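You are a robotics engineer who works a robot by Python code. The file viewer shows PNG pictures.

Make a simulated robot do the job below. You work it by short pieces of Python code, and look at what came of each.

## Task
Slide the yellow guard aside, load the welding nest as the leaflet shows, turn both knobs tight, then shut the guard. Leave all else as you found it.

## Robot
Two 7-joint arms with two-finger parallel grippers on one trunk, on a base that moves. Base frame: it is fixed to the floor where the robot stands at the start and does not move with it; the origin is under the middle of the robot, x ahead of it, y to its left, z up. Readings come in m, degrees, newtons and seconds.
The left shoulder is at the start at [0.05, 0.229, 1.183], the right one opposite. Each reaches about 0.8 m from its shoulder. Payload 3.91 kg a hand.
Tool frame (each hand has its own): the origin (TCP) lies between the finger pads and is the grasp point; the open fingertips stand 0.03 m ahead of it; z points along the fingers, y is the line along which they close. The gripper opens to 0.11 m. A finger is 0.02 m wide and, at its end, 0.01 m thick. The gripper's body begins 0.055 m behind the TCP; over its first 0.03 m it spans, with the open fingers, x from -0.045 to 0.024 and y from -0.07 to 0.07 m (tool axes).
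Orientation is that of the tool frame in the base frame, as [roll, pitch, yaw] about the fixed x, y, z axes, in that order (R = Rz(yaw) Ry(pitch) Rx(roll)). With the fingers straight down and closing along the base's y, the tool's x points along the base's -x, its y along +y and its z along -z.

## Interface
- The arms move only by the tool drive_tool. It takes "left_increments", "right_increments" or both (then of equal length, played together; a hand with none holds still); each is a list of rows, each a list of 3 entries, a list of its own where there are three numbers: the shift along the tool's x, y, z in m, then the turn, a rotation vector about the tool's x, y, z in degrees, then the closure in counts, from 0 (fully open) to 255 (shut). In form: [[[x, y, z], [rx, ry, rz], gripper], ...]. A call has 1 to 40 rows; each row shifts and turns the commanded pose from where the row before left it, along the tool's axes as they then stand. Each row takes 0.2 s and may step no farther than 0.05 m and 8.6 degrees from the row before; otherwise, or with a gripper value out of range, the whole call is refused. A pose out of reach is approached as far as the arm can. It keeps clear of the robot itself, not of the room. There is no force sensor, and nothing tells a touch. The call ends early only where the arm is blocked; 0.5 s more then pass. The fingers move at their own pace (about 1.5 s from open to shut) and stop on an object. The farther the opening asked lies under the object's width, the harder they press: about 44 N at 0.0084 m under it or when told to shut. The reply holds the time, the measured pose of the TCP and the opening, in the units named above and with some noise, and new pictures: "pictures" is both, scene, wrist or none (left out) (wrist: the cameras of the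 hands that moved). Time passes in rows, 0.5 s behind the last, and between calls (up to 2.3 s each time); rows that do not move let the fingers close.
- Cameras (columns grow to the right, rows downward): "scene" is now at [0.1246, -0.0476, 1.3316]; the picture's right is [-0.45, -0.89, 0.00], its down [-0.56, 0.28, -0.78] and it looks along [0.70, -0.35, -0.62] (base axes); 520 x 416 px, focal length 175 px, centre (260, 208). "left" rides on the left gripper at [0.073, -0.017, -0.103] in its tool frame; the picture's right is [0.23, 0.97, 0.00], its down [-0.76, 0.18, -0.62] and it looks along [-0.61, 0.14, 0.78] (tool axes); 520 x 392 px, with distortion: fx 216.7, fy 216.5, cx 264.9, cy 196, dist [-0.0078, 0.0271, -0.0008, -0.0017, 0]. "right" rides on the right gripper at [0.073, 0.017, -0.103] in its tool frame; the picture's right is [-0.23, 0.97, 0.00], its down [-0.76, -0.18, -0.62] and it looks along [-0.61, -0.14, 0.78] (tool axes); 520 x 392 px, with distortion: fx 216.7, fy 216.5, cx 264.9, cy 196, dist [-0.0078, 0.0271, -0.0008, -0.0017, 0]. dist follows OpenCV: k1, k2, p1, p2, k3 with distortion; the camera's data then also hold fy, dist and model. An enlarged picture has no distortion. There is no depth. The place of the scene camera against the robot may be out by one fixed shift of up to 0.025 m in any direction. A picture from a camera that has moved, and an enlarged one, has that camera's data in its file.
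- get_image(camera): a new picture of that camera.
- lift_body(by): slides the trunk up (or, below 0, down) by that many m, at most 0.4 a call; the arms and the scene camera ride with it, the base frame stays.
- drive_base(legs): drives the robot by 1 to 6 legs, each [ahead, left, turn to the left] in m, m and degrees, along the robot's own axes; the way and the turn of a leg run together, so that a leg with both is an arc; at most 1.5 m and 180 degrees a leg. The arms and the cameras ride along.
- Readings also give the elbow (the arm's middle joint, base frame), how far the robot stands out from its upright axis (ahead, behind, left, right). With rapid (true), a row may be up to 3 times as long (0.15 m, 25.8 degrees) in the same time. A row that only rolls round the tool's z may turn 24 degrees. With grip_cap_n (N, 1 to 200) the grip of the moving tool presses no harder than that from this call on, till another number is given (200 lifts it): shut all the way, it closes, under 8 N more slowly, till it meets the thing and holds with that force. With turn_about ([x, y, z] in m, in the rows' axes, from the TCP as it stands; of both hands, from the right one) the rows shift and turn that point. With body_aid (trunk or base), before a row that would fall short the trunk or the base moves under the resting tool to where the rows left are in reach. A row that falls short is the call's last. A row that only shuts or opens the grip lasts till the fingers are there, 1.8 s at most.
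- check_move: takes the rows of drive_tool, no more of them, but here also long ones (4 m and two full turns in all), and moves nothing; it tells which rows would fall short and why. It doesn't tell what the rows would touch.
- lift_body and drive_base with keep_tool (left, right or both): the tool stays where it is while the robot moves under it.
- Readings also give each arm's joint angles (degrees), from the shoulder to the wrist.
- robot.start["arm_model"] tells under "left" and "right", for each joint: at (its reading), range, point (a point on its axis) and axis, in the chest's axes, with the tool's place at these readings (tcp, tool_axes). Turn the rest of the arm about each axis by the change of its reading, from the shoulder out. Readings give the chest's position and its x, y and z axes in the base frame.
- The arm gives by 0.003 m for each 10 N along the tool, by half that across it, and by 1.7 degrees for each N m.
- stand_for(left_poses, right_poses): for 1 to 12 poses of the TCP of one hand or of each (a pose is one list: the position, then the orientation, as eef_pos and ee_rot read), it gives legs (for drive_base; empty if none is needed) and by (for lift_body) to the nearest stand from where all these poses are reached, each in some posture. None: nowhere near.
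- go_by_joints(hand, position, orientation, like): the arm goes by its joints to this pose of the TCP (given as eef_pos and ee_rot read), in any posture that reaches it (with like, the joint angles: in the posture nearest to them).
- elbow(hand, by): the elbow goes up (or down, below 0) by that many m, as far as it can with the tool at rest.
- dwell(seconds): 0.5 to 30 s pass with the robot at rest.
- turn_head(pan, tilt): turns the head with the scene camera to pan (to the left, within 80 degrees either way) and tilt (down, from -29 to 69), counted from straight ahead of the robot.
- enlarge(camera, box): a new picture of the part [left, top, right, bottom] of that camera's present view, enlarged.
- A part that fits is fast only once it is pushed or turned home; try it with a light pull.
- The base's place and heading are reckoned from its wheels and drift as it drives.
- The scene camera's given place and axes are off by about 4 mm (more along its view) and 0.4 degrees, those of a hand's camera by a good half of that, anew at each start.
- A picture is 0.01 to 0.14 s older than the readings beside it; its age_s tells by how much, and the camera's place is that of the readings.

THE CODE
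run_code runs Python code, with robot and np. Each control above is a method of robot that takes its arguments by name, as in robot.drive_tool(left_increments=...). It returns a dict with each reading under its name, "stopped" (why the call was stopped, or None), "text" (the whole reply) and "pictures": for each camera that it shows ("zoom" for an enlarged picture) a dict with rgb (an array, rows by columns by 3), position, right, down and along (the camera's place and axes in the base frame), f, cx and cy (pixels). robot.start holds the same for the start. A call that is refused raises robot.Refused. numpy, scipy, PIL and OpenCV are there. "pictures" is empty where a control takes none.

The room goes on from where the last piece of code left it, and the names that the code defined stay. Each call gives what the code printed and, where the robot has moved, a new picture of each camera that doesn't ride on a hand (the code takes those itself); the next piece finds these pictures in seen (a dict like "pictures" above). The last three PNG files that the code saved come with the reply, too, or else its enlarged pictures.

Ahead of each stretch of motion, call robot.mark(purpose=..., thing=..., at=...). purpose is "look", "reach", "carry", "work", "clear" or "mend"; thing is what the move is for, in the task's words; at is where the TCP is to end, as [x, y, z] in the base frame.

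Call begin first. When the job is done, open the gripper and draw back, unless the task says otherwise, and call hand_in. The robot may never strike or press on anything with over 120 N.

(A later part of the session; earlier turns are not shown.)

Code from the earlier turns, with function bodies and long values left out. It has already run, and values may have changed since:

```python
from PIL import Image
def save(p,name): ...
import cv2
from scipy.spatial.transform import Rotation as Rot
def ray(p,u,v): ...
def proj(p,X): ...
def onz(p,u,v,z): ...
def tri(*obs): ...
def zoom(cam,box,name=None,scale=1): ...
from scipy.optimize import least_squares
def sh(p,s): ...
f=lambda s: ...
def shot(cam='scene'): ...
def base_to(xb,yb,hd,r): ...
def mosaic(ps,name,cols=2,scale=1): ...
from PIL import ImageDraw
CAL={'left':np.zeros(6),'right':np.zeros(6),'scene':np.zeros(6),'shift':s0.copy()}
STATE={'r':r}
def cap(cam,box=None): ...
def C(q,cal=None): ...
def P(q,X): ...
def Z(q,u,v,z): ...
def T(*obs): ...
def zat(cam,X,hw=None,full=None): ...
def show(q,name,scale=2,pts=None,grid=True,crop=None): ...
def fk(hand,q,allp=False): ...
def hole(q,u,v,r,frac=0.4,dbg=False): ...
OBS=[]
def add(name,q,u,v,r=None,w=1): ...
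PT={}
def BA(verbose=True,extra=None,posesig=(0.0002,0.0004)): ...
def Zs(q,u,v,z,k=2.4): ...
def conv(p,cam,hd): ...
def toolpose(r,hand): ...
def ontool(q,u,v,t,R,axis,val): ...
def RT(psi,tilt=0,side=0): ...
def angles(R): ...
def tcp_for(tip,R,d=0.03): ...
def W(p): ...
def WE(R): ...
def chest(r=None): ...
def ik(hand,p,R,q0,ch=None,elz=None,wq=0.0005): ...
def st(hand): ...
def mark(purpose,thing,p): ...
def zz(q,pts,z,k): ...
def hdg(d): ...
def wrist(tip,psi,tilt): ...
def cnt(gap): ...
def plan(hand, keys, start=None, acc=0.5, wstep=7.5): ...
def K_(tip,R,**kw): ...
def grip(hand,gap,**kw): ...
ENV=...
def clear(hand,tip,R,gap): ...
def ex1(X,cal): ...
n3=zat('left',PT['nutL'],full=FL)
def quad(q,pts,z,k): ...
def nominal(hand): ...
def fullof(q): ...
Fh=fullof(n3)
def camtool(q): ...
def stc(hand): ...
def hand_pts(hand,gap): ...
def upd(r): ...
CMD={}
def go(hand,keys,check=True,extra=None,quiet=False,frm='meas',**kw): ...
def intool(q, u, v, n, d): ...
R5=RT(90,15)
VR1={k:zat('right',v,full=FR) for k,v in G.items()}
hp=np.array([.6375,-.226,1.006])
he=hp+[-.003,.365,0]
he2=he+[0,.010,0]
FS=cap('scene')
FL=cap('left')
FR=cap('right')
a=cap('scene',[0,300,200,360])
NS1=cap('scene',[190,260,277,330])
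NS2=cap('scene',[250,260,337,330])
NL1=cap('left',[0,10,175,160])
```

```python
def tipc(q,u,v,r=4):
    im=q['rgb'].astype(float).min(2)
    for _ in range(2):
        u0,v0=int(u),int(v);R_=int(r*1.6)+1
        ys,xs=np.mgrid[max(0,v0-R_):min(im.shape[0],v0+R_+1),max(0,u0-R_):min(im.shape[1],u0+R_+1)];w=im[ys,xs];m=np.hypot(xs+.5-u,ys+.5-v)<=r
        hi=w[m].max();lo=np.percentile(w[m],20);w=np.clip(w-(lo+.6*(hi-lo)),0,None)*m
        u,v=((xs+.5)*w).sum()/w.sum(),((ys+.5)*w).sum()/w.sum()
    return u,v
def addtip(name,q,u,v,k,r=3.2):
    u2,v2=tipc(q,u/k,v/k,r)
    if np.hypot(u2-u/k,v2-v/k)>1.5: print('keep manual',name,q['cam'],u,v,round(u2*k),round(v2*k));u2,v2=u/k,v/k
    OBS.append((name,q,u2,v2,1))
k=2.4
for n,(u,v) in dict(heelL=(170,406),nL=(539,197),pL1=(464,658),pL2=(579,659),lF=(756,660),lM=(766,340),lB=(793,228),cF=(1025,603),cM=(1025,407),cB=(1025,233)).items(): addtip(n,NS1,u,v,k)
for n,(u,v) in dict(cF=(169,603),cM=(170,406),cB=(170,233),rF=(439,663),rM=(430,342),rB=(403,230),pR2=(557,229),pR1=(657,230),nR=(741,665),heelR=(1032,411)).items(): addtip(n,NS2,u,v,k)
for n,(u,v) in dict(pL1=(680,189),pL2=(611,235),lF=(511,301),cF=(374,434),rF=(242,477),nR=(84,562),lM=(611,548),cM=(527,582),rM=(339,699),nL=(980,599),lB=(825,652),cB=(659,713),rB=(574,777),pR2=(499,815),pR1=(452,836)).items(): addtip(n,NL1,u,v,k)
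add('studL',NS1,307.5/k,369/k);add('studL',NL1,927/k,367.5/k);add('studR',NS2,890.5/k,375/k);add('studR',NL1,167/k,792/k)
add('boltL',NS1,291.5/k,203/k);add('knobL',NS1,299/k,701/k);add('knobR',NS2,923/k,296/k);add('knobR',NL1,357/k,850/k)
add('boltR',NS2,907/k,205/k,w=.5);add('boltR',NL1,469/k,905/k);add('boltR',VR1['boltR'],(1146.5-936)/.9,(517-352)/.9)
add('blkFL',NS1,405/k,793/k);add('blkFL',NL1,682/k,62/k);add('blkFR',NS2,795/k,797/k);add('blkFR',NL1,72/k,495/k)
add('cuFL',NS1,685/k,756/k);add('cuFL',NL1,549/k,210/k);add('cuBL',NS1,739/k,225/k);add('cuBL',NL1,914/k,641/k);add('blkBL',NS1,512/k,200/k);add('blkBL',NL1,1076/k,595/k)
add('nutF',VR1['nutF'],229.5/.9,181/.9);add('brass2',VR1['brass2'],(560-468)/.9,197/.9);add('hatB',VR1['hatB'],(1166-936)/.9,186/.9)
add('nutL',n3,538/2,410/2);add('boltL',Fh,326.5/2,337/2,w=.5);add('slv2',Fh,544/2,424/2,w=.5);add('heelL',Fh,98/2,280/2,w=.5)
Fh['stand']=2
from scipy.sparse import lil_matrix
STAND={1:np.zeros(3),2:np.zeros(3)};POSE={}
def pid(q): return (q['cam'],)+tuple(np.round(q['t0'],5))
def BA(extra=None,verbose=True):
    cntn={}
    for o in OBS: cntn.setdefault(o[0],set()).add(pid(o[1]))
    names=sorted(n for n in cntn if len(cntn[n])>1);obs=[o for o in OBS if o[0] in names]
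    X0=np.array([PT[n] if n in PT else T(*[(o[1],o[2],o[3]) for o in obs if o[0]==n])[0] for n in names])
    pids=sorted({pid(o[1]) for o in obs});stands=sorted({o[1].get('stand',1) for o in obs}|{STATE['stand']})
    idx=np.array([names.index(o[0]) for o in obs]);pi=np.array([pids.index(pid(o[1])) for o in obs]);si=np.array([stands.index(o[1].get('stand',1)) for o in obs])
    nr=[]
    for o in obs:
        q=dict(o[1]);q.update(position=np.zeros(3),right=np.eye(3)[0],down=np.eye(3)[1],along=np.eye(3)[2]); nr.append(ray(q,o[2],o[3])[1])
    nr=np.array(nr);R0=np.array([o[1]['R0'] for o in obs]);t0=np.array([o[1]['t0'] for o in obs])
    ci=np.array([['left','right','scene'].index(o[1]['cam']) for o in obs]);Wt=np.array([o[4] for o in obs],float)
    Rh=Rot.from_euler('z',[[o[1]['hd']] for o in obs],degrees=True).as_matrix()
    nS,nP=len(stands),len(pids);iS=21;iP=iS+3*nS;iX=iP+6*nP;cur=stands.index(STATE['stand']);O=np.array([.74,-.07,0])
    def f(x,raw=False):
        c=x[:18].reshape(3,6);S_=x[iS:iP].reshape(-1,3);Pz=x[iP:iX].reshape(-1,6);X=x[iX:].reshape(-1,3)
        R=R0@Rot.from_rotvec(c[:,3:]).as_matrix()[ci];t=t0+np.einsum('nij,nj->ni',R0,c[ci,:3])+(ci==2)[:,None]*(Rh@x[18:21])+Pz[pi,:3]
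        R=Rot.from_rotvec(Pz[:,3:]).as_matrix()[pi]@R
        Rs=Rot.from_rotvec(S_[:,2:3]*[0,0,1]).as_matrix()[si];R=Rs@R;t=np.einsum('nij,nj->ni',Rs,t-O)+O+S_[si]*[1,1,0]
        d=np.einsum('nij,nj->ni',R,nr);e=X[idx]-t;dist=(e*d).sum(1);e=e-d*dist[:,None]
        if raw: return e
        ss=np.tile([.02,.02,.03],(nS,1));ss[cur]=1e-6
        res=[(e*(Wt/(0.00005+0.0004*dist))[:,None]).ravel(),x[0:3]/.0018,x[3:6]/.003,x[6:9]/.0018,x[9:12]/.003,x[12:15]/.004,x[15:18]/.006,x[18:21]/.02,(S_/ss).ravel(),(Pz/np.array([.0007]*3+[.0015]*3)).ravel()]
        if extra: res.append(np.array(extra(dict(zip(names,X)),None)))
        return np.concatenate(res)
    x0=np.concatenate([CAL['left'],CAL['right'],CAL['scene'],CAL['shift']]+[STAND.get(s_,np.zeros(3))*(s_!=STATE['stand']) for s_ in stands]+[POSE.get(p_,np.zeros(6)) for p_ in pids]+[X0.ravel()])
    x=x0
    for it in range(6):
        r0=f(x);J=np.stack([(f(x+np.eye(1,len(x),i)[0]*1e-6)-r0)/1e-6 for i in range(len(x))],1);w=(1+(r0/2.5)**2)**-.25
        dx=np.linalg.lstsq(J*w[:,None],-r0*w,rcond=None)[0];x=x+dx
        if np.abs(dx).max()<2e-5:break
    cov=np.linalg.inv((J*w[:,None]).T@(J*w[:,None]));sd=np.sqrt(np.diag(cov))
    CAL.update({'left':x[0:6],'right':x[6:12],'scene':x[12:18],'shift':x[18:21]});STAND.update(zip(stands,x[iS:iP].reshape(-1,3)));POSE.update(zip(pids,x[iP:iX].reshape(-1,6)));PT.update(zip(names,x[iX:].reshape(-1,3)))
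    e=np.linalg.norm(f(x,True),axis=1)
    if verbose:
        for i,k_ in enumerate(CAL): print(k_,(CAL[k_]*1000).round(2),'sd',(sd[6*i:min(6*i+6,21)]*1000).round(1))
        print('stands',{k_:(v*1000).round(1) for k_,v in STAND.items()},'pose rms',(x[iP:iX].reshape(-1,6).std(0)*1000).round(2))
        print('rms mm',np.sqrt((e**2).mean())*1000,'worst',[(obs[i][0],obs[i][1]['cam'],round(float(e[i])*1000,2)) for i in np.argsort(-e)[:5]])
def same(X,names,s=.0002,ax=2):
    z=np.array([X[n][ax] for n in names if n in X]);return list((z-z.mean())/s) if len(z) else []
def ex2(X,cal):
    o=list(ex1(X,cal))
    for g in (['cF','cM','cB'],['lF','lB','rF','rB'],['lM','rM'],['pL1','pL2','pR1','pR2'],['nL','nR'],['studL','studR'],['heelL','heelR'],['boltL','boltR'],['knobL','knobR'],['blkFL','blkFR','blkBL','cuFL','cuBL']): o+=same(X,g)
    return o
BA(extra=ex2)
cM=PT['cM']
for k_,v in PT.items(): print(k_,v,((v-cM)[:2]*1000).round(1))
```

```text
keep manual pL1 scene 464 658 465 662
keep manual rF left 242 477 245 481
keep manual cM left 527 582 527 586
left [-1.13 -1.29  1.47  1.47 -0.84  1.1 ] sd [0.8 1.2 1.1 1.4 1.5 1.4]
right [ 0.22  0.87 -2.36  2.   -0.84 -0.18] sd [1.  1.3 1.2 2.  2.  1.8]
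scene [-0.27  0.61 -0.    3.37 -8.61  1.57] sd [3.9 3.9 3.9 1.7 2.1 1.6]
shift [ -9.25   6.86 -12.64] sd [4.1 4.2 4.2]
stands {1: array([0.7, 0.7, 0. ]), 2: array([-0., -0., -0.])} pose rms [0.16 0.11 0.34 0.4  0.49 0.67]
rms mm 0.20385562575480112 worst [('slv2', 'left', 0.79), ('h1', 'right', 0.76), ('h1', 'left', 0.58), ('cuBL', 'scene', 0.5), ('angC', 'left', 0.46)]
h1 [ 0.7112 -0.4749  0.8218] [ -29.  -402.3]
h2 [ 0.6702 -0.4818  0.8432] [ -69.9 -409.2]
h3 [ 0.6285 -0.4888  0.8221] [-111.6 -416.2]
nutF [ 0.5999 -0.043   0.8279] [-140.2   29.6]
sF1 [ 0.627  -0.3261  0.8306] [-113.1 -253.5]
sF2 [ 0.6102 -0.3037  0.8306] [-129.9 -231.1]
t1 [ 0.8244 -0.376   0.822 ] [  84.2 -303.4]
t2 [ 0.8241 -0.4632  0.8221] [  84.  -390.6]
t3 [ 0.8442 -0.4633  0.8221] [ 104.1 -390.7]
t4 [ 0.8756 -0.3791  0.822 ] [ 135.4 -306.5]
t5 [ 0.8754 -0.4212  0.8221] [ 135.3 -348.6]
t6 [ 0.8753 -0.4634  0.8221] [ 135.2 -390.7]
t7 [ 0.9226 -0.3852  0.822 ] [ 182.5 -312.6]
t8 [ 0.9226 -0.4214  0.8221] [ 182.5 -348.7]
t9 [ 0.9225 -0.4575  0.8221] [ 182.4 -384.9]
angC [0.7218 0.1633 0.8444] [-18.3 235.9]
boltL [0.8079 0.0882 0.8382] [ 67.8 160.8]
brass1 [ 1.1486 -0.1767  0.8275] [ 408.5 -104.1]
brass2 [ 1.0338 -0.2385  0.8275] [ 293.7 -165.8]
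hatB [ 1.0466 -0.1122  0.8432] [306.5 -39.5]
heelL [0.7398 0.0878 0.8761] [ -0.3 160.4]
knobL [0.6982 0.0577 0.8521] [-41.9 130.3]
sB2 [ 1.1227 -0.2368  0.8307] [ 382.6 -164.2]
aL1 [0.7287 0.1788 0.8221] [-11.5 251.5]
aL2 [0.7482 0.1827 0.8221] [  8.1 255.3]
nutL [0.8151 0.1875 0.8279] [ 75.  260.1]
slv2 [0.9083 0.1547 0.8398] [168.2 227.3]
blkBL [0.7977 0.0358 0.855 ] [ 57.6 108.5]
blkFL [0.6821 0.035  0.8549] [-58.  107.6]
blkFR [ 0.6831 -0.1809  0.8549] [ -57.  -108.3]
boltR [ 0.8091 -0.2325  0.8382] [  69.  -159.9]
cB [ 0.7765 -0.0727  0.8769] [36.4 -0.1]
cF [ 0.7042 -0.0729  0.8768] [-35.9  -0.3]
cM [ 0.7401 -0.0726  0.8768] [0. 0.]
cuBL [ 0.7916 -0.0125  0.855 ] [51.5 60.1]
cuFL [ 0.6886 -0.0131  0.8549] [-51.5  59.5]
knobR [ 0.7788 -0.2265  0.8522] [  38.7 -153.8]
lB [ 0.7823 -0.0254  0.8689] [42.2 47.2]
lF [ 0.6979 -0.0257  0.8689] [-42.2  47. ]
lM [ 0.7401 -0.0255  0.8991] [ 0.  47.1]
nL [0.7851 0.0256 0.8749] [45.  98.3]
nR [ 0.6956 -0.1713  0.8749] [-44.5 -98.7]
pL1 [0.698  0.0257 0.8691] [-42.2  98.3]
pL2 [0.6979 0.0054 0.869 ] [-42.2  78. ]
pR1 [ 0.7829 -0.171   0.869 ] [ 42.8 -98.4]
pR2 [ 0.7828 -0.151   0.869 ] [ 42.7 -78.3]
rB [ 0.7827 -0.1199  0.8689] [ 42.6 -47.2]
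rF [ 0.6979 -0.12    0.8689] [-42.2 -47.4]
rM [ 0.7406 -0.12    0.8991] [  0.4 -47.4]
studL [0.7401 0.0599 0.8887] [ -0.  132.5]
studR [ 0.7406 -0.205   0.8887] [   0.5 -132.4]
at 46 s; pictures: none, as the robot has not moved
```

```python
ZB=0.820
ENV['guard']=[(.624,.858),(.107,.497),(.82,.961)];ENV['handle']=[(.626,.645),(.109,.262),(.96,1.012)]
hv=np.array([.9225,-.4850,.875]);R6=RT(0)
mark('clear','yellow guard',he2-R5[:,2]*.07)
r=grip('right',.035)
mark('reach','tray',tcp_for(hv,R6))
r=go('right',[dict(p=he2-R5[:,2]*.075,R=R5,gap=.035,v=.03,blend=.03),K_([.74,-.12,1.03],RT(55,8),blend=.1,gap=.022),K_(hv+[-.01,0,.07],R6,blend=.05),K_(hv,R6,v=.025)],frm='cmd',grip_cap_n=200)
FR=cap('right');show(FR,'a.png',2,pts=[PT['t%d'%i] for i in range(1,10)])
```

```text
right tip [0.634  0.1566 0.9786] psi,tilt,side [90.  14.9  0. ] gap 0.0348 q [77.0, -19.3, -79.5, 87.5, 73.1, -89.5, 14.0] elbow [ 0.687 -0.19   1.121] stopped None
22 rows; aim [ 0.9225 -0.485   0.875 ]
right tip [ 0.9235 -0.484   0.8739] psi,tilt,side [0.2 0.1 0. ] gap 0.0217 q [72.3, 47.4, -74.2, 59.8, 78.4, -86.2, 11.3] elbow [ 0.626 -0.525  1.117] stopped None
   by camera [ 0.9232 -0.4843  0.875 ] [ 0.14 -0.06  0.14]
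at 52 s; pictures: scene, a.png
```

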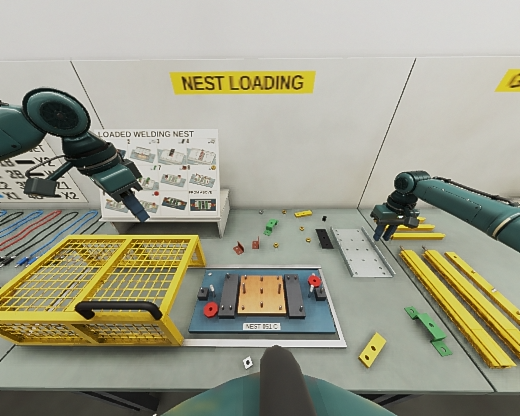

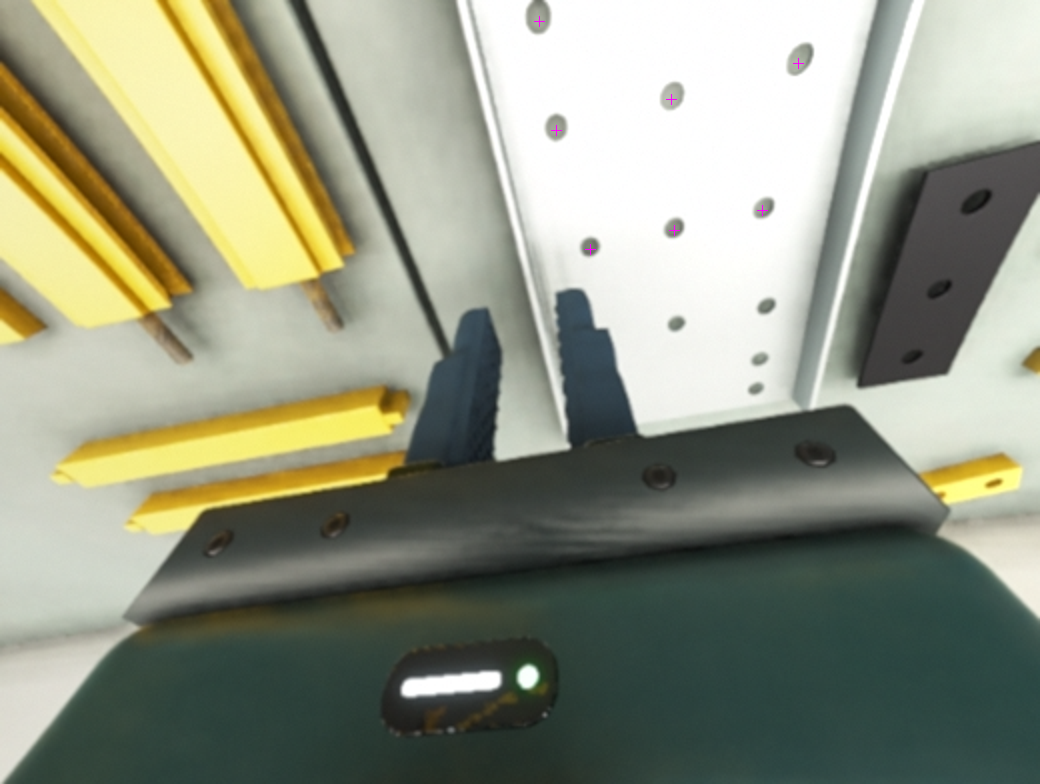

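```python
def projN(p,X):
    d=X-p['position'];x,y,z=d@p['right'],d@p['down'],d@p['along'];x=x/z;y=y/z
    if p.get('dist') is not None:
        k1,k2,p1,p2,k3=p['dist'];r2=x*x+y*y;f_=1+k1*r2+k2*r2**2+k3*r2**3
        x,y=x*f_+2*p1*x*y+p2*(r2+2*x*x),y*f_+p1*(r2+2*y*y)+2*p2*x*y
    return p['cx']+p['f']*x,p['cy']+p.get('fy',p['f'])*y
def rect(q,X,half=.02,res=.0001,R=np.eye(3),hy=None):
    # top view: up = +x, left = +y
    hy=hy or half;n=int(round(2*half/res));m=int(round(2*hy/res));gx=half-(np.arange(n)+.5)*res;gy=hy-(np.arange(m)+.5)*res
    G=np.array(X)+gx[:,None,None]*R[:,0]+gy[None,:,None]*R[:,1];u,v=projN(C(q),G)
    return cv2.remap(q['rgb'],(u-.5).astype(np.float32),(v-.5).astype(np.float32),cv2.INTER_CUBIC)
def circ(q,X,r=.0041,search=.003,R=np.eye(3),d=.00035,verbose=False):
    res=.0001;half=r+search+.0015;im=cv2.GaussianBlur(rect(q,X,half,res,R).astype(np.float32),(0,0),1.2);n=im.shape[0]
    ang=np.linspace(0,2*np.pi,72,endpoint=False);ca,sa=np.cos(ang),np.sin(ang)
    def score(cx,cy,rr):
        def smp(rad):
            return cv2.remap(im,(cx[:,None]+rad/res*ca).astype(np.float32),(cy[:,None]+rad/res*sa).astype(np.float32),cv2.INTER_LINEAR)
        o,i=smp(rr+d),smp(rr-d);med=np.median(o,1,keepdims=True)
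        return (np.sqrt(np.linalg.norm(i-med,axis=2)+4)-np.sqrt(np.linalg.norm(o-med,axis=2)+4)).mean(1)
    c0=(n-1)/2;g=np.arange(-search,search+1e-9,.0002)/res;cx,cy=[x.ravel()+c0 for x in np.meshgrid(g,g)]
    s_=score(cx,cy,r);i=s_.argmax();g=np.arange(-4,4.01,.4);cx,cy=[x.ravel() for x in np.meshgrid(g+cx[i],g+cy[i])];best=None
    for rr in r+np.array([-.0002,-.0001,0,.0001,.0002]):
        s_=score(cx,cy,rr)
        if best is None or s_.max()>best[0]: best=(s_.max(),rr,s_)
    w=np.clip(best[2]-best[0]*.96,0,None);cx,cy=(cx*w).sum()/w.sum(),(cy*w).sum()/w.sum()
    Y=np.array(X)+(c0-cy)*res*R[:,0]+(c0-cx)*res*R[:,1]
    if verbose: print('circ',Y,'r',round(best[1],4),'score',round(float(best[0]),2))
    return Y,float(best[0]),best[1]
def visible(full,X,m=12):
    if (np.array(X)-C(full)['position'])@C(full)['along']<=0: return False
    u,v=P(full,X);H,W_=full['rgb'].shape[:2];return m<u<W_-m and m<v<H-m
def autohole(name,cam,X,full,r=.0041,minscore=1.5,keep=True,**kw):
    if not visible(full,X): return None
    q=zat(cam,X,full=full);Y,s_,rr=circ(q,X,r,**kw);print(name,cam,((Y-X)*1000).round(2),'score',round(s_,1),'r',round(rr,4))
    if s_<minscore: return None
    if keep: OBS.append((name,q,*P(q,Y),1))
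    return Y
TH={'t10':(.9697,-.3792),'t11':(.9697,-.4214),'t12':(.9697,-.4636),'t13':(1.001,-.3792),'t14':(1.021,-.3792),'t15':(1.021,-.4664)}
for n,v in TH.items(): PT[n]=np.array([*v,.822])
FS=cap('scene')
for i in (3,4,5,6,7,8,9,10,11,13,14): autohole('t%d'%i,'right',PT['t%d'%i],FR)
for i in (1,2,3,4,5,6,7,8,9,10,11,13,14): autohole('t%d'%i,'scene',PT['t%d'%i],FS,d=.0006)
```

```text
t4 right [-0.69  0.58  0.  ] score 13.1 r 0.0043
t5 right [-0.67  0.41  0.  ] score 13.1 r 0.0043
t6 right [-0.65  0.2   0.  ] score 13.6 r 0.0043
t7 right [-0.35  0.6   0.  ] score 12.9 r 0.0043
t8 right [-0.44  0.41  0.  ] score 13.3 r 0.0043
t9 right [-0.45  0.24  0.  ] score 13.1 r 0.0043
t10 right [0.01 0.59 0.  ] score 11.4 r 0.0043
t11 right [-0.06  0.39  0.  ] score 11.5 r 0.0043
t13 right [0.06 0.56 0.  ] score 10.6 r 0.0043
t14 right [0.25 0.51 0.  ] score 10.7 r 0.0043
t1 scene [-0.44 -0.34  0.  ] score 11.9 r 0.0043
t2 scene [-0.4  -0.42  0.  ] score 12.1 r 0.0043
t3 scene [-0.48 -0.51  0.  ] score 11.2 r 0.0042
t4 scene [-0.5  -0.31  0.  ] score 11.9 r 0.0043
t5 scene [-0.52 -0.31  0.  ] score 11.5 r 0.0043
t6 scene [-0.52 -0.41  0.  ] score 11.3 r 0.0043
t7 scene [-0.44 -0.42  0.  ] score 11.6 r 0.0043
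t8 scene [-0.38 -0.35  0.  ] score 11.6 r 0.0042
t9 scene [-0.49 -0.42  0.  ] score 11.2 r 0.0042
t10 scene [-0.36 -0.48  0.  ] score 11.0 r 0.0042
t11 scene [-0.58 -0.46  0.  ] score 10.8 r 0.0043
t13 scene [-0.62 -0.45  0.  ] score 10.6 r 0.0042
t14 scene [-0.63 -0.56  0.  ] score 9.9 r 0.0042
at 52 s; pictures: 242_zoom.png, 243_zoom.png, 244_zoom.png
```

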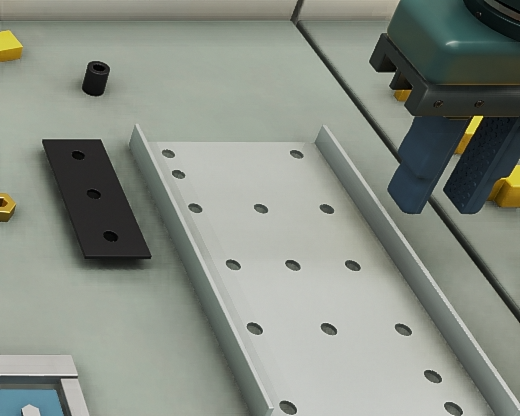

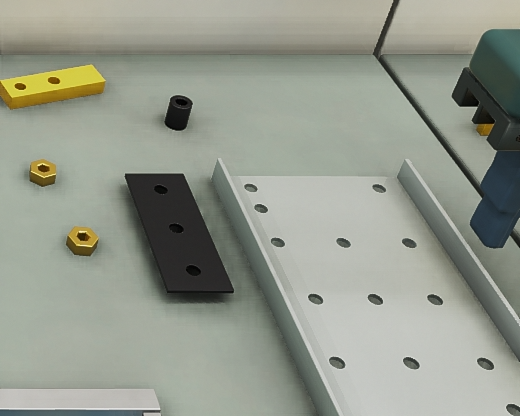

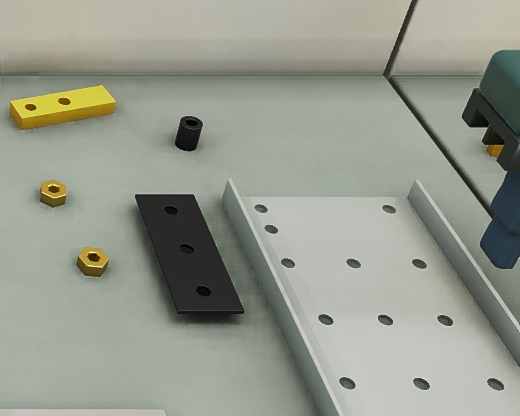

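```python
def ex3(X,cal): return ex2(X,cal)+same(X,['t8','t10','t11','t13','t14'])
BA(extra=ex3)
def rview(q,X,half=.03,res=.0001,hy=None,step=.01,R=np.eye(3)):
    hy=hy or half;im=Image.fromarray(rect(q,X,half,res,R,hy));d=ImageDraw.Draw(im)
    for g in np.arange(-np.floor(half/step)*step,half+1e-9,step):
        y=(half-g)/res;d.line([0,y,12,y],fill=(255,0,255));d.text((14,y-5),'%.3f'%(X[0]+g),fill=(255,0,255))
        for g2 in np.arange(-np.floor(hy/step)*step,hy+1e-9,step):
            x=(hy-g2)/res;d.line([x-3,y,x+3,y],fill=(255,0,255));d.line([x,y-3,x,y+3],fill=(255,0,255))
    for g in np.arange(-np.floor(hy/step)*step,hy+1e-9,step):
        x=(hy-g)/res;d.line([x,0,x,12],fill=(255,0,255));d.text((x-16,14),'%.3f'%(X[1]+g),fill=(255,0,255))
    return np.array(im)
q1=zat('right',[.9225,-.485,.838],70,FR);q2=zat('scene',[.9225,-.485,.838],full=FS)
q3=zat('right',[.98,-.316,.823],70,FR);q4=zat('scene',[.98,-.316,.823],full=FS)
mosaic([rview(q1,[.92,-.48,.838]),rview(q2,[.92,-.48,.838])],'a.png')
mosaic([show(q3,None,1.3),show(q4,None,1.3)],'b.png')
print({k_:PT[k_] for k_ in('t8','t9','t5','t11','cM')})
```

```text
left [-1.23 -1.12  1.43  1.57 -0.81  1.21] sd [0.8 1.2 1.1 1.4 1.5 1.4]
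right [ 0.54  0.77 -2.07  1.85 -0.94 -0.4 ] sd [0.9 1.2 1.1 1.8 1.8 1.6]
scene [-0.26  0.61 -0.01  3.69 -9.03  1.83] sd [3.9 3.9 3.9 1.5 2.  1.5]
shift [ -9.28   6.73 -12.67] sd [4.1 4.1 4.2]
stands {1: array([ 0.5,  0.7, -0.3]), 2: array([-0., -0., -0.])} pose rms [0.17 0.13 0.33 0.41 0.44 0.6 ]
rms mm 0.1900575345164143 worst [('slv2', 'left', 0.81), ('h1', 'right', 0.75), ('h1', 'left', 0.58), ('cuBL', 'scene', 0.51), ('angC', 'left', 0.47)]
{'t8': array([ 0.922 , -0.421 ,  0.8226]), 't9': array([ 0.9219, -0.4571,  0.8226]), 't5': array([ 0.8748, -0.4209,  0.8226]), 't11': array([ 0.9691, -0.4211,  0.8226]), 'cM': array([ 0.74  , -0.0726,  0.877 ])}
at 52 s; pictures: a.png, b.png
```

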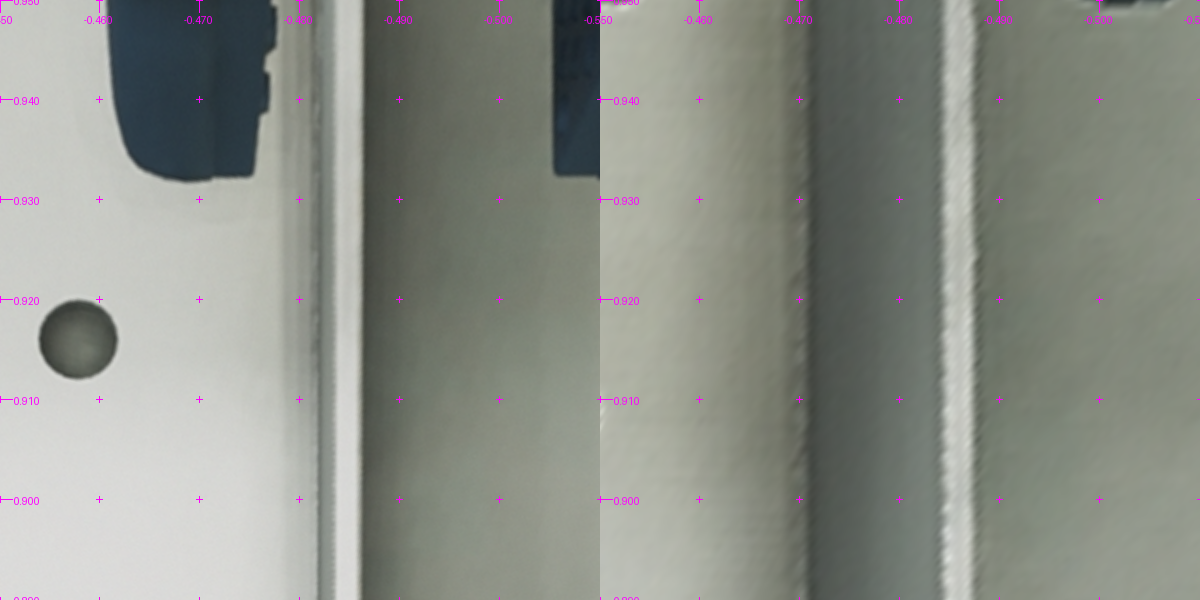

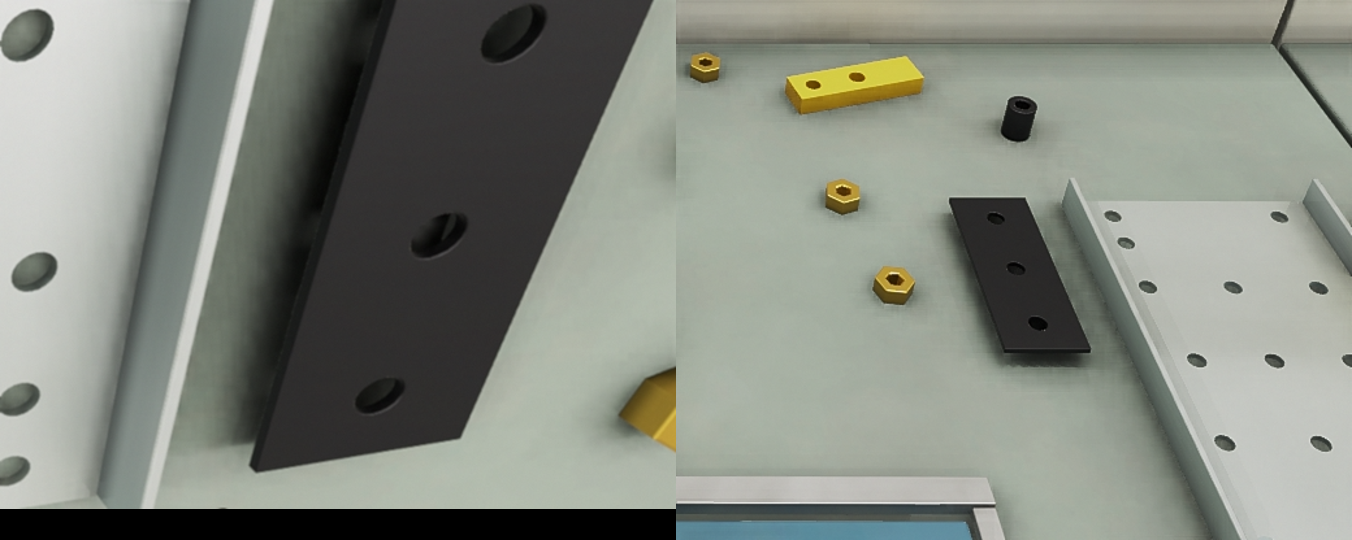

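```python
k=1.3
for n,a_,b_ in(('st1',(513,33),(1038,323)),('st2',(439,235),(1016,268)),('st3',(380,395),(996,218))):
    add(n,q3,a_[0]/k,a_[1]/k);add(n,q4,(b_[0]-676)/k,b_[1]/k);print(T((q3,a_[0]/k,a_[1]/k),(q4,(b_[0]-676)/k,b_[1]/k)))
tp=np.array([.9215,-.4853,.8248])
r=go('right',[K_(tp+[0,0,.02],R6,v=.02),K_(tp,R6,v=.008)],frm='cmd')
r=grip('right',0)
FR0=cap('right')
H0={}
for i in (5,6,7,8,9,10,11): H0[i]=autohole('t%d'%i,'right',PT['t%d'%i],FR0,r=.0043,keep=False)
mark('carry','tray',tcp_for([.804,-.0725,.858],RT(90)))
r=go('right',[K_(tp+[0,0,.035],R6,v=.01)],frm='cmd')
FR=cap('right');FS=cap('scene');a=zat('scene',PT['t8'],55,FS)
mosaic([FR0,FR],'a.png',2,1.3);show(a,'b.png',2)
```

```text
(array([ 0.9355, -0.3127,  0.8329]), [0.0002, 0.0002])
(array([ 0.9716, -0.3125,  0.833 ]), [0.0002, 0.0002])
(array([ 1.0074, -0.3124,  0.833 ]), [0.0001, 0.0001])
5 rows; aim [ 0.9215 -0.4853  0.8248]
right tip [ 0.9219 -0.4839  0.8249] psi,tilt,side [0.2 0.1 0. ] gap 0.0217 q [67.4, 45.1, -74.2, 55.9, 77.2, -80.7, 9.8] elbow [ 0.631 -0.515  1.098] stopped None
   by camera [ 0.9223 -0.4822  0.8245] [0.12 0.03 0.14]
right tip [ 0.9219 -0.4839  0.8248] psi,tilt,side [-0.  -0.1 -0. ] gap 0.0029 q [67.3, 45.1, -74.2, 55.9, 77.2, -80.7, 10.0] elbow [ 0.631 -0.515  1.098] stopped None
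t5 right [0.17 1.5  0.  ] score 12.6 r 0.0043
t6 right [0.15 1.47 0.  ] score 14.2 r 0.0043
t7 right [0.25 1.65 0.  ] score 12.1 r 0.0043
t8 right [0.22 1.54 0.  ] score 12.7 r 0.0043
t9 right [0.17 1.48 0.  ] score 12.9 r 0.0043
t10 right [0.4  1.73 0.  ] score 9.7 r 0.0043
t11 right [0.44 1.6  0.  ] score 11.0 r 0.0043
4 rows; aim [ 0.9215 -0.4853  0.8598]
right tip [ 0.9223 -0.4858  0.8598] psi,tilt,side [ 0.2 -0.1 -0.2] gap 0.0029 q [70.1, 46.9, -73.0, 59.2, 77.1, -85.1, 11.1] elbow [ 0.628 -0.525  1.11 ] stopped None
   by camera [ 0.9216 -0.4852  0.8594] [ 0.02 -0.13 -0.09]
at 56 s; pictures: scene, a.png, b.png
```

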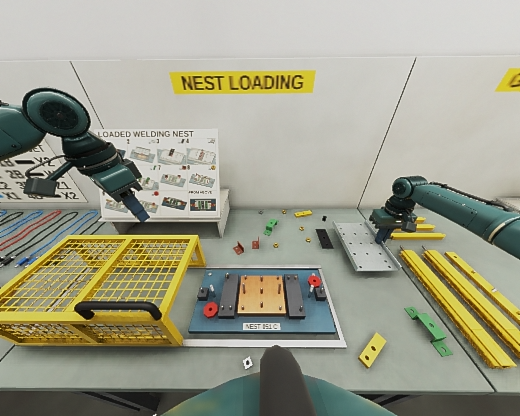

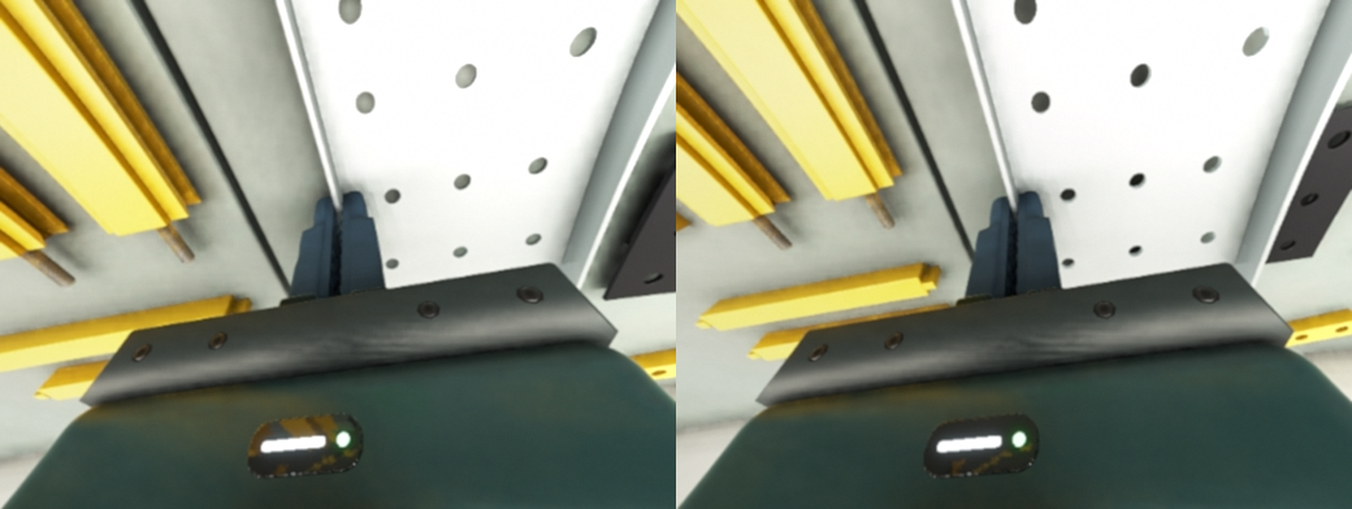

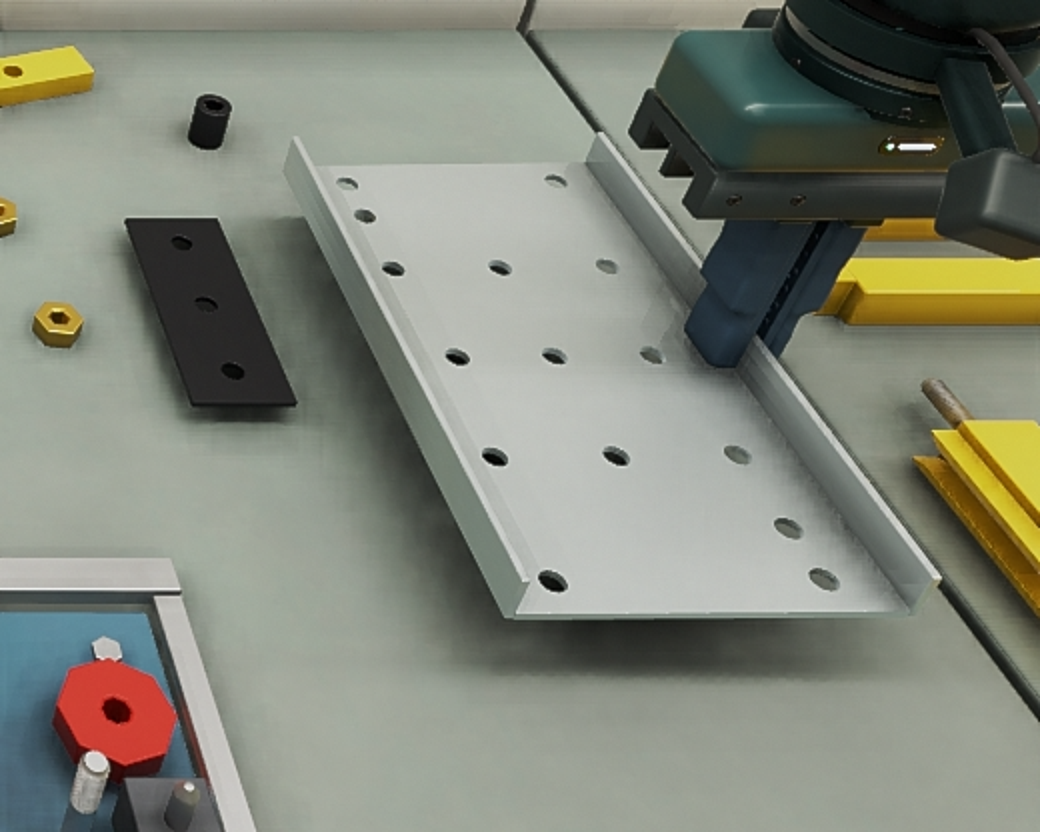

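```python
ths=np.degrees(np.arctan2(-(PT['studL']-PT['studR'])[0],(PT['studL']-PT['studR'])[1]));print('nest heading',ths)
NC=np.mean([PT[n] for n in('cF','cM','cB','lF','lM','lB','rF','rM','rB','pL1','pR1','nL','nR')],0);print(NC)
R7=RT(90.2);hv=np.array([NC[0]+.064,NC[1]-.0003,.911])
r=go('right',[K_([.91,-.47,.945],RT(6),v=.03,blend=.04),K_([.815,-.14,.95],R7,v=.035,blend=.04),K_(hv+[0,0,.022],R7,v=.025,blend=.015),K_(hv,R7,v=.01)],frm='cmd')
FR=cap('right');FS=cap('scene');FL=cap('left');a=zat('scene',[NC[0],NC[1],.89],80,FS);show(a,'b.png',2.2)
mosaic([FL,FR],'a.png',2,1.3)
```

```text
nest heading 0.11168575226933188
[ 0.7402 -0.0727  0.8765]
21 rows; aim [ 0.8042 -0.073   0.911 ]
right tip [ 0.8046 -0.071   0.9102] psi,tilt,side [90.3  0.1  0.2] gap 0.0029 q [75.9, 12.4, -81.6, 88.6, 76.2, -94.7, -15.2] elbow [ 0.706 -0.357  1.111] stopped None
   by camera [ 0.8035 -0.0727  0.9089] [90.08  0.02  0.33]
at 61 s; pictures: scene, b.png, a.png
```

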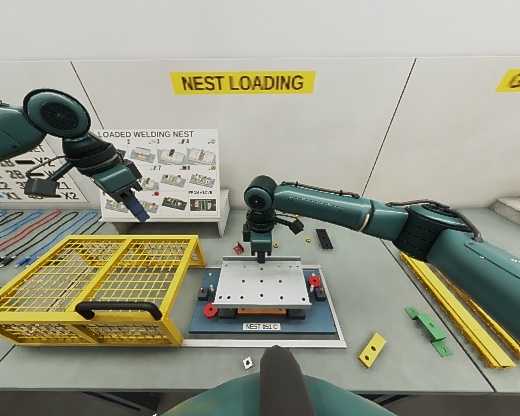

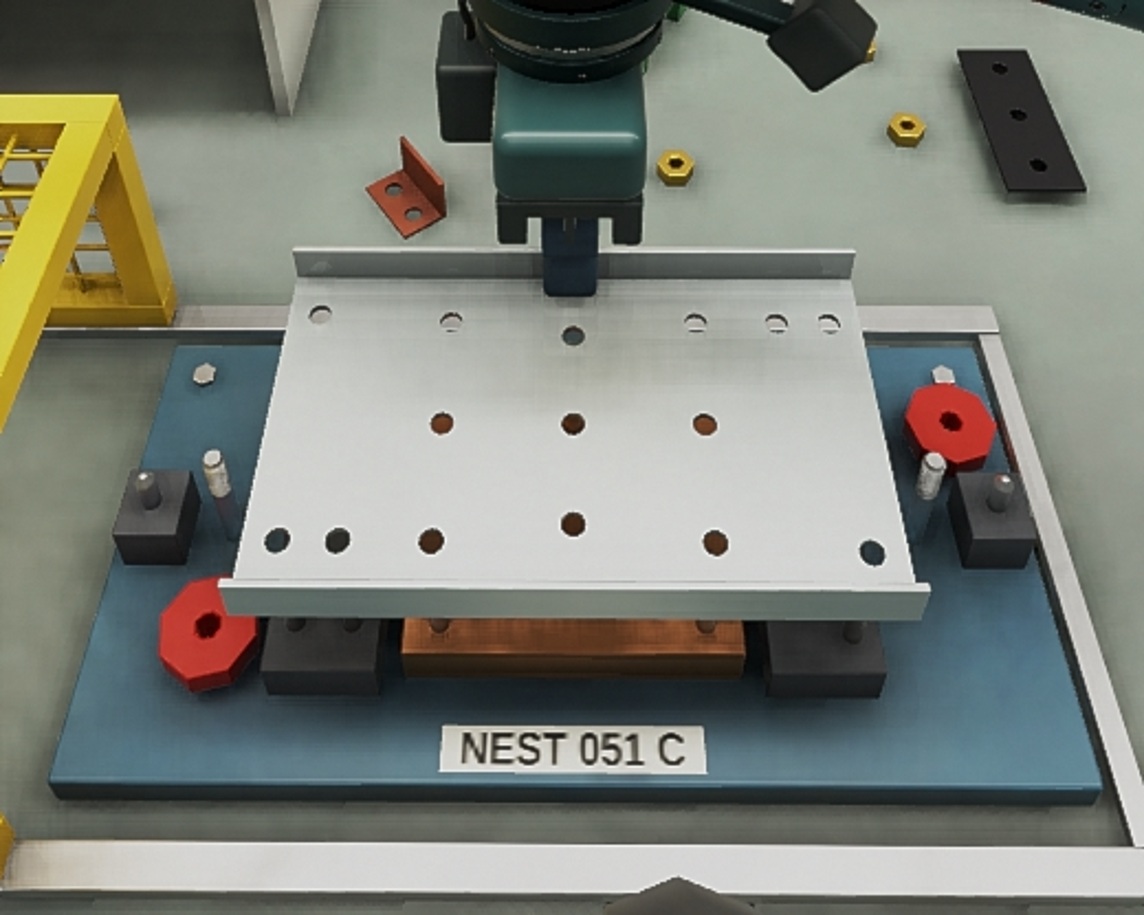

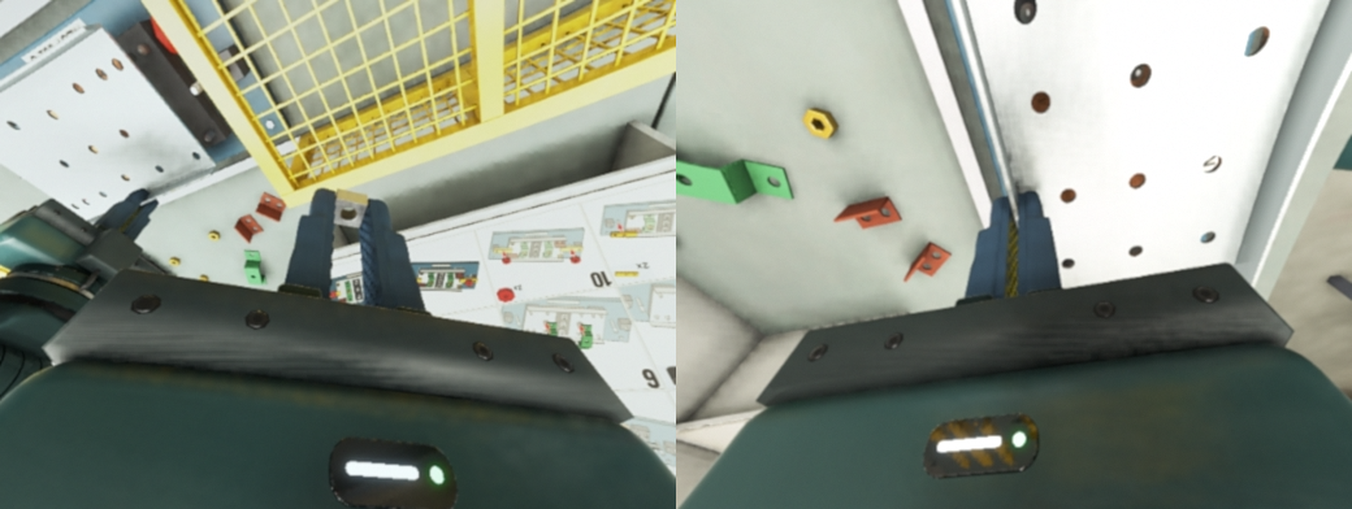

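```python
FIX={}
def C(q,cal=None):
    cal=cal or CAL; c=cal[q['cam']]
    R=q['R0']@Rot.from_rotvec(c[3:]).as_matrix(); t=q['t0']+q['R0']@c[:3]
    if q['cam']=='scene': t=t+Rot.from_euler('z',q['hd'],degrees=True).apply(cal['shift'])
    fx=FIX.get(pid(q))
    if fx is not None: t=t+fx[:3];R=Rot.from_rotvec(fx[3:]).as_matrix()@R
    o=dict(q); o.update(position=t,right=R[:,0],down=R[:,1],along=R[:,2]); return o
def blob(q,X,r,search=.0025):
    # bright flat disc of radius r at height X[2]
    res=.0001;half=r+search+.002;im=rect(q,X,half,res).astype(np.float32).min(2)
    n=int(round((r+.0007)/res));yy,xx=np.mgrid[-n:n+1,-n:n+1];d=np.hypot(xx,yy)*res;kin=(d<=r*.95);kout=(d>r*1.05)&(d<=r+.0007)
    s_=cv2.filter2D(im,-1,(kin/kin.sum()-kout/kout.sum()).astype(np.float32));c0=(im.shape[0]-1)/2
    yy,xx=np.mgrid[:im.shape[0],:im.shape[1]];s_[np.hypot(xx-c0,yy-c0)*res>search]=-1e3
    iy,ix=np.unravel_index(s_.argmax(),s_.shape);w=np.clip(s_-s_.max()*.85,0,None)*(np.hypot(xx-ix,yy-iy)<8)
    return np.array(X)+[(c0-(yy*w).sum()/w.sum())*res,(c0-(xx*w).sum()/w.sum())*res,0],float(s_.max())
RAD={'studL':.0028,'studR':.0028,'boltL':.0044,'boltR':.0044}
def see(name,full,X=None,r=None,kind=None,pr=True):
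    X=PT[name] if X is None else X;cam=full['cam']
    if not visible(full,X): return None
    q=zat(cam,X,full=full)
    if kind=='hole': Y,s_,_=circ(q,X,r or .0043,d=.0006 if cam=='scene' else .00035);ok=s_>5
    else: Y,s_=blob(q,X,r or RAD.get(name,.0011));ok=s_>14
    if pr: print(' ',name,cam,((Y-X)*1000)[:2].round(2),'s',round(s_,1),'' if ok else 'BAD')
    return (name,q,*P(q,Y),X) if ok else None
def fixpose(full,obs,pr=True):
    obs=[o for o in obs if o];key=pid(full);FIX.pop(key,None)
    if not obs: return
    rays=[ray(C(o[1]),o[2],o[3]) for o in obs];o0=rays[0][0];D=np.array([r_[1] for r_ in rays]);X=np.array([o[4] for o in obs])
    def f(x,raw=False):
        d=Rot.from_rotvec(x[3:]).apply(D);e=X-o0-x[:3];e=e-d*(e*d).sum(1)[:,None]
        return e if raw else np.concatenate([e.ravel()/.0002,x[:3]/.0008,x[3:]/.0015])
    s_=least_squares(f,np.zeros(6),x_scale=1e-3,loss='soft_l1',f_scale=2);FIX[key]=s_.x
    if pr: print('fix',full['cam'],(s_.x*1000).round(2),'res',(np.linalg.norm(f(s_.x,True),axis=1)*1000).round(2))
fixpose(FS,[see(n,FS) for n in('heelL','heelR','studL','studR','boltL')])
fixpose(FL,[see(n,FL) for n in('studL','boltL','nL')])
PINS=['cF','cM','cB','lF','lM','lB','rF','rM','rB','pL1','pL2','pR1','pR2','nL','nR']
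ob=[]
for n in PINS:
    X=np.array([*PT[n][:2],.9085])
    for full in(FS,FL,FR):
        if full is FR and n not in('cF','cM','cB','rM','rB','lM','lF'): continue
        o=see(n,full,X,kind='hole',pr=False)
        if o: ob.append(o)
def fitrigid(ob,cen,sig=None):
    rays=[ray(C(o[1]),o[2],o[3]) for o in ob];O=np.array([r_[0] for r_ in rays]);D=np.array([r_[1] for r_ in rays]);X=np.array([o[4] for o in ob])-cen
    def f(x,raw=False):
        e=Rot.from_rotvec(x[3:]).apply(X)+cen+x[:3]-O;e=e-D*(e*D).sum(1)[:,None]
        return e if raw else np.concatenate([e.ravel()/.0002,x/(sig if sig is not None else np.array([.01]*3+[.05]*3))])
    s_=least_squares(f,np.zeros(6),x_scale=1e-3,loss='soft_l1',f_scale=1.5)
    print('shift mm',(s_.x[:3]*1000).round(2),'rot deg',np.degrees(s_.x[3:]).round(2),'n',len(ob),'res',np.median(np.linalg.norm(f(s_.x,True),axis=1))*1000);return s_.x
cen=np.array([NC[0],NC[1],.9085])
for cams in(['scene'],['left'],['right'],['scene','left']): print(cams,end=' ');xf=fitrigid([o for o in ob if o[1]['cam'] in cams],cen)
save(FS,'a.png')
```

```text
heelL scene [-0.03 -0.2 ] s 93.0 
Traceback (most recent call last):
  File "code55", line 36, in <module>
    fixpose(FS,[see(n,FS) for n in('heelL','heelR','studL','studR','boltL')])
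                ~~~^^^^^^
  File "code55", line 20, in see
    X=PT[name] if X is None else X;cam=full['cam']
      ~~^^^^^^
KeyError: 'heelR'
at 61 s; pictures: 288_zoom.png
```

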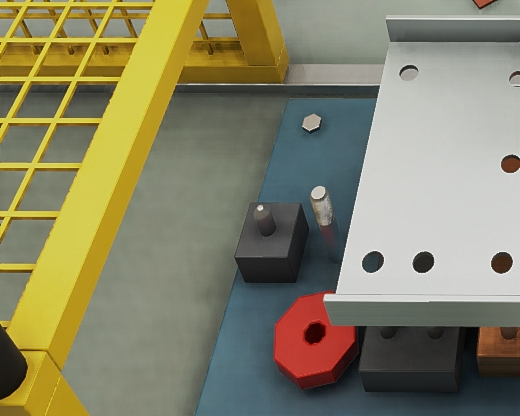

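```python
PT['heelR']=np.array([2*NC[0]-PT['heelL'][0],2*NC[1]-PT['heelL'][1],PT['heelL'][2]])
fixpose(FS,[see(n,FS) for n in('heelL','heelR','studL','studR','boltL')])
fixpose(FL,[see(n,FL) for n in('studL','boltL','nL')])
PINS=['cF','cM','cB','lF','lM','lB','rF','rM','rB','pL1','pL2','pR1','pR2','nL','nR']
ob=[]
for n in PINS:
    X=np.array([*PT[n][:2],.9085])
    for full in(FS,FL,FR):
        if full is FR and n not in('cF','cM','cB','rM','rB','lM','lF'): continue
        o=see(n,full,X,kind='hole',pr=False)
        if o: ob.append(o)
def fitrigid(ob,cen,sig=None):
    rays=[ray(C(o[1]),o[2],o[3]) for o in ob];O=np.array([r_[0] for r_ in rays]);D=np.array([r_[1] for r_ in rays]);X=np.array([o[4] for o in ob])-cen
    def f(x,raw=False):
        e=Rot.from_rotvec(x[3:]).apply(X)+cen+x[:3]-O;e=e-D*(e*D).sum(1)[:,None]
        return e if raw else np.concatenate([e.ravel()/.0002,x/(sig if sig is not None else np.array([.01]*3+[.05]*3))])
    s_=least_squares(f,np.zeros(6),x_scale=1e-3,loss='soft_l1',f_scale=1.5)
    print('shift mm',(s_.x[:3]*1000).round(2),'rot deg',np.degrees(s_.x[3:]).round(2),'n',len(ob),'res',np.median(np.linalg.norm(f(s_.x,True),axis=1))*1000);return s_.x
cen=np.array([NC[0],NC[1],.9085])
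for cams in(['scene'],['left'],['right'],['scene','left']): print(cams,end=' ');xf=fitrigid([o for o in ob if o[1]['cam'] in cams],cen)
Image.new('RGB',(8,8)).save('a.png')
```

```text
heelL scene [-0.03 -0.2 ] s 92.5 
  heelR scene [ 0.24 -0.18] s 86.4 
  studL scene [-0.06 -0.39] s 84.4 
  studR scene [ 0.54 -0.39] s 87.4 
  boltL scene [-0.32 -0.54] s 73.7 
fix scene [-0.32  0.04  0.05  0.99 -0.28 -0.79] res [0.18 0.13 0.04 0.22 0.2 ]
  studL left [-0.74 -0.81] s 130.5 
  boltL left [-0.56 -0.59] s 128.4 
  nL left [-0.45 -0.42] s 52.5 
fix left [ 0.48  0.37 -0.22  0.31 -0.49 -0.14] res [0.23 0.03 0.2 ]
['scene'] shift mm [ 2.1  -0.16 -0.45] rot deg [ 0.29 -0.44  0.  ] n 15 res 0.08081807133271886
['left'] shift mm [ 2.17 -0.42 -0.65] rot deg [ 0.14 -0.63 -0.01] n 13 res 0.048679566714849604
['right'] shift mm [ 0.76 -0.48 -2.03] rot deg [ 0.07 -0.56 -0.04] n 7 res 0.057682612083485005
['scene', 'left'] shift mm [ 2.11 -0.15 -0.42] rot deg [ 0.2  -0.55 -0.04] n 28 res 0.1055196568921268
at 61 s; pictures: a.png
```

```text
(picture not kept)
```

```python
def corrected(hand,shift,rot=(0,0,0),about=None):
    t,R=CMD[hand];about=t if about is None else np.array(about);Q=Rot.from_rotvec(rot).as_matrix()
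    return about+Q@(t-about)+np.array(shift),Q@R
p,R=corrected('right',[-xf[0],-xf[1],0],-xf[3:],cen)
r=go('right',[dict(p=p+[0,0,-.002],R=R,v=.004,blend=.001),dict(p=p+[0,0,-.027],R=R,v=.006)],frm='cmd')
def trayfit(z):
    FS=cap('scene');FL=cap('left')
    fixpose(FS,[see(n,FS,pr=False) for n in('heelL','heelR','studL','studR','boltL')])
    fixpose(FL,[see(n,FL,pr=False) for n in('studL','boltL')])
    ob=[see(n,full,np.array([*PT[n][:2],z]),kind='hole',pr=False) for n in PINS if n not in('lM','rM') for full in(FS,FL)]
    xf=fitrigid([o for o in ob if o],np.array([NC[0],NC[1],z]))
    a=zat('scene',[NC[0],NC[1],z],70,FS);show(a,'a.png',2);return xf
xf=trayfit(.881)
```

```text
6 rows; aim [ 0.8021 -0.0728  0.8834]
right tip [ 0.8023 -0.0724  0.8838] psi,tilt,side [90.1 -0.2  0.4] gap 0.0029 q [73.4, 12.2, -83.3, 87.7, 74.0, -92.7, -15.5] elbow [ 0.705 -0.354  1.097] stopped None
   by camera [ 0.8023 -0.0725  0.8843] [90.07 -0.28  0.48]
fix scene [-0.21 -0.01 -0.08  1.2  -0.27 -0.96] res [0.17 0.08 0.01 0.18 0.22]
fix left [ 0.47  0.31 -0.45  0.42 -0.51  0.03] res [0.13 0.09]
shift mm [-0.34 -0.68  0.1 ] rot deg [-0.16 -0.25 -0.13] n 24 res 0.0998964363082284
at 63 s; pictures: scene, a.png
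```

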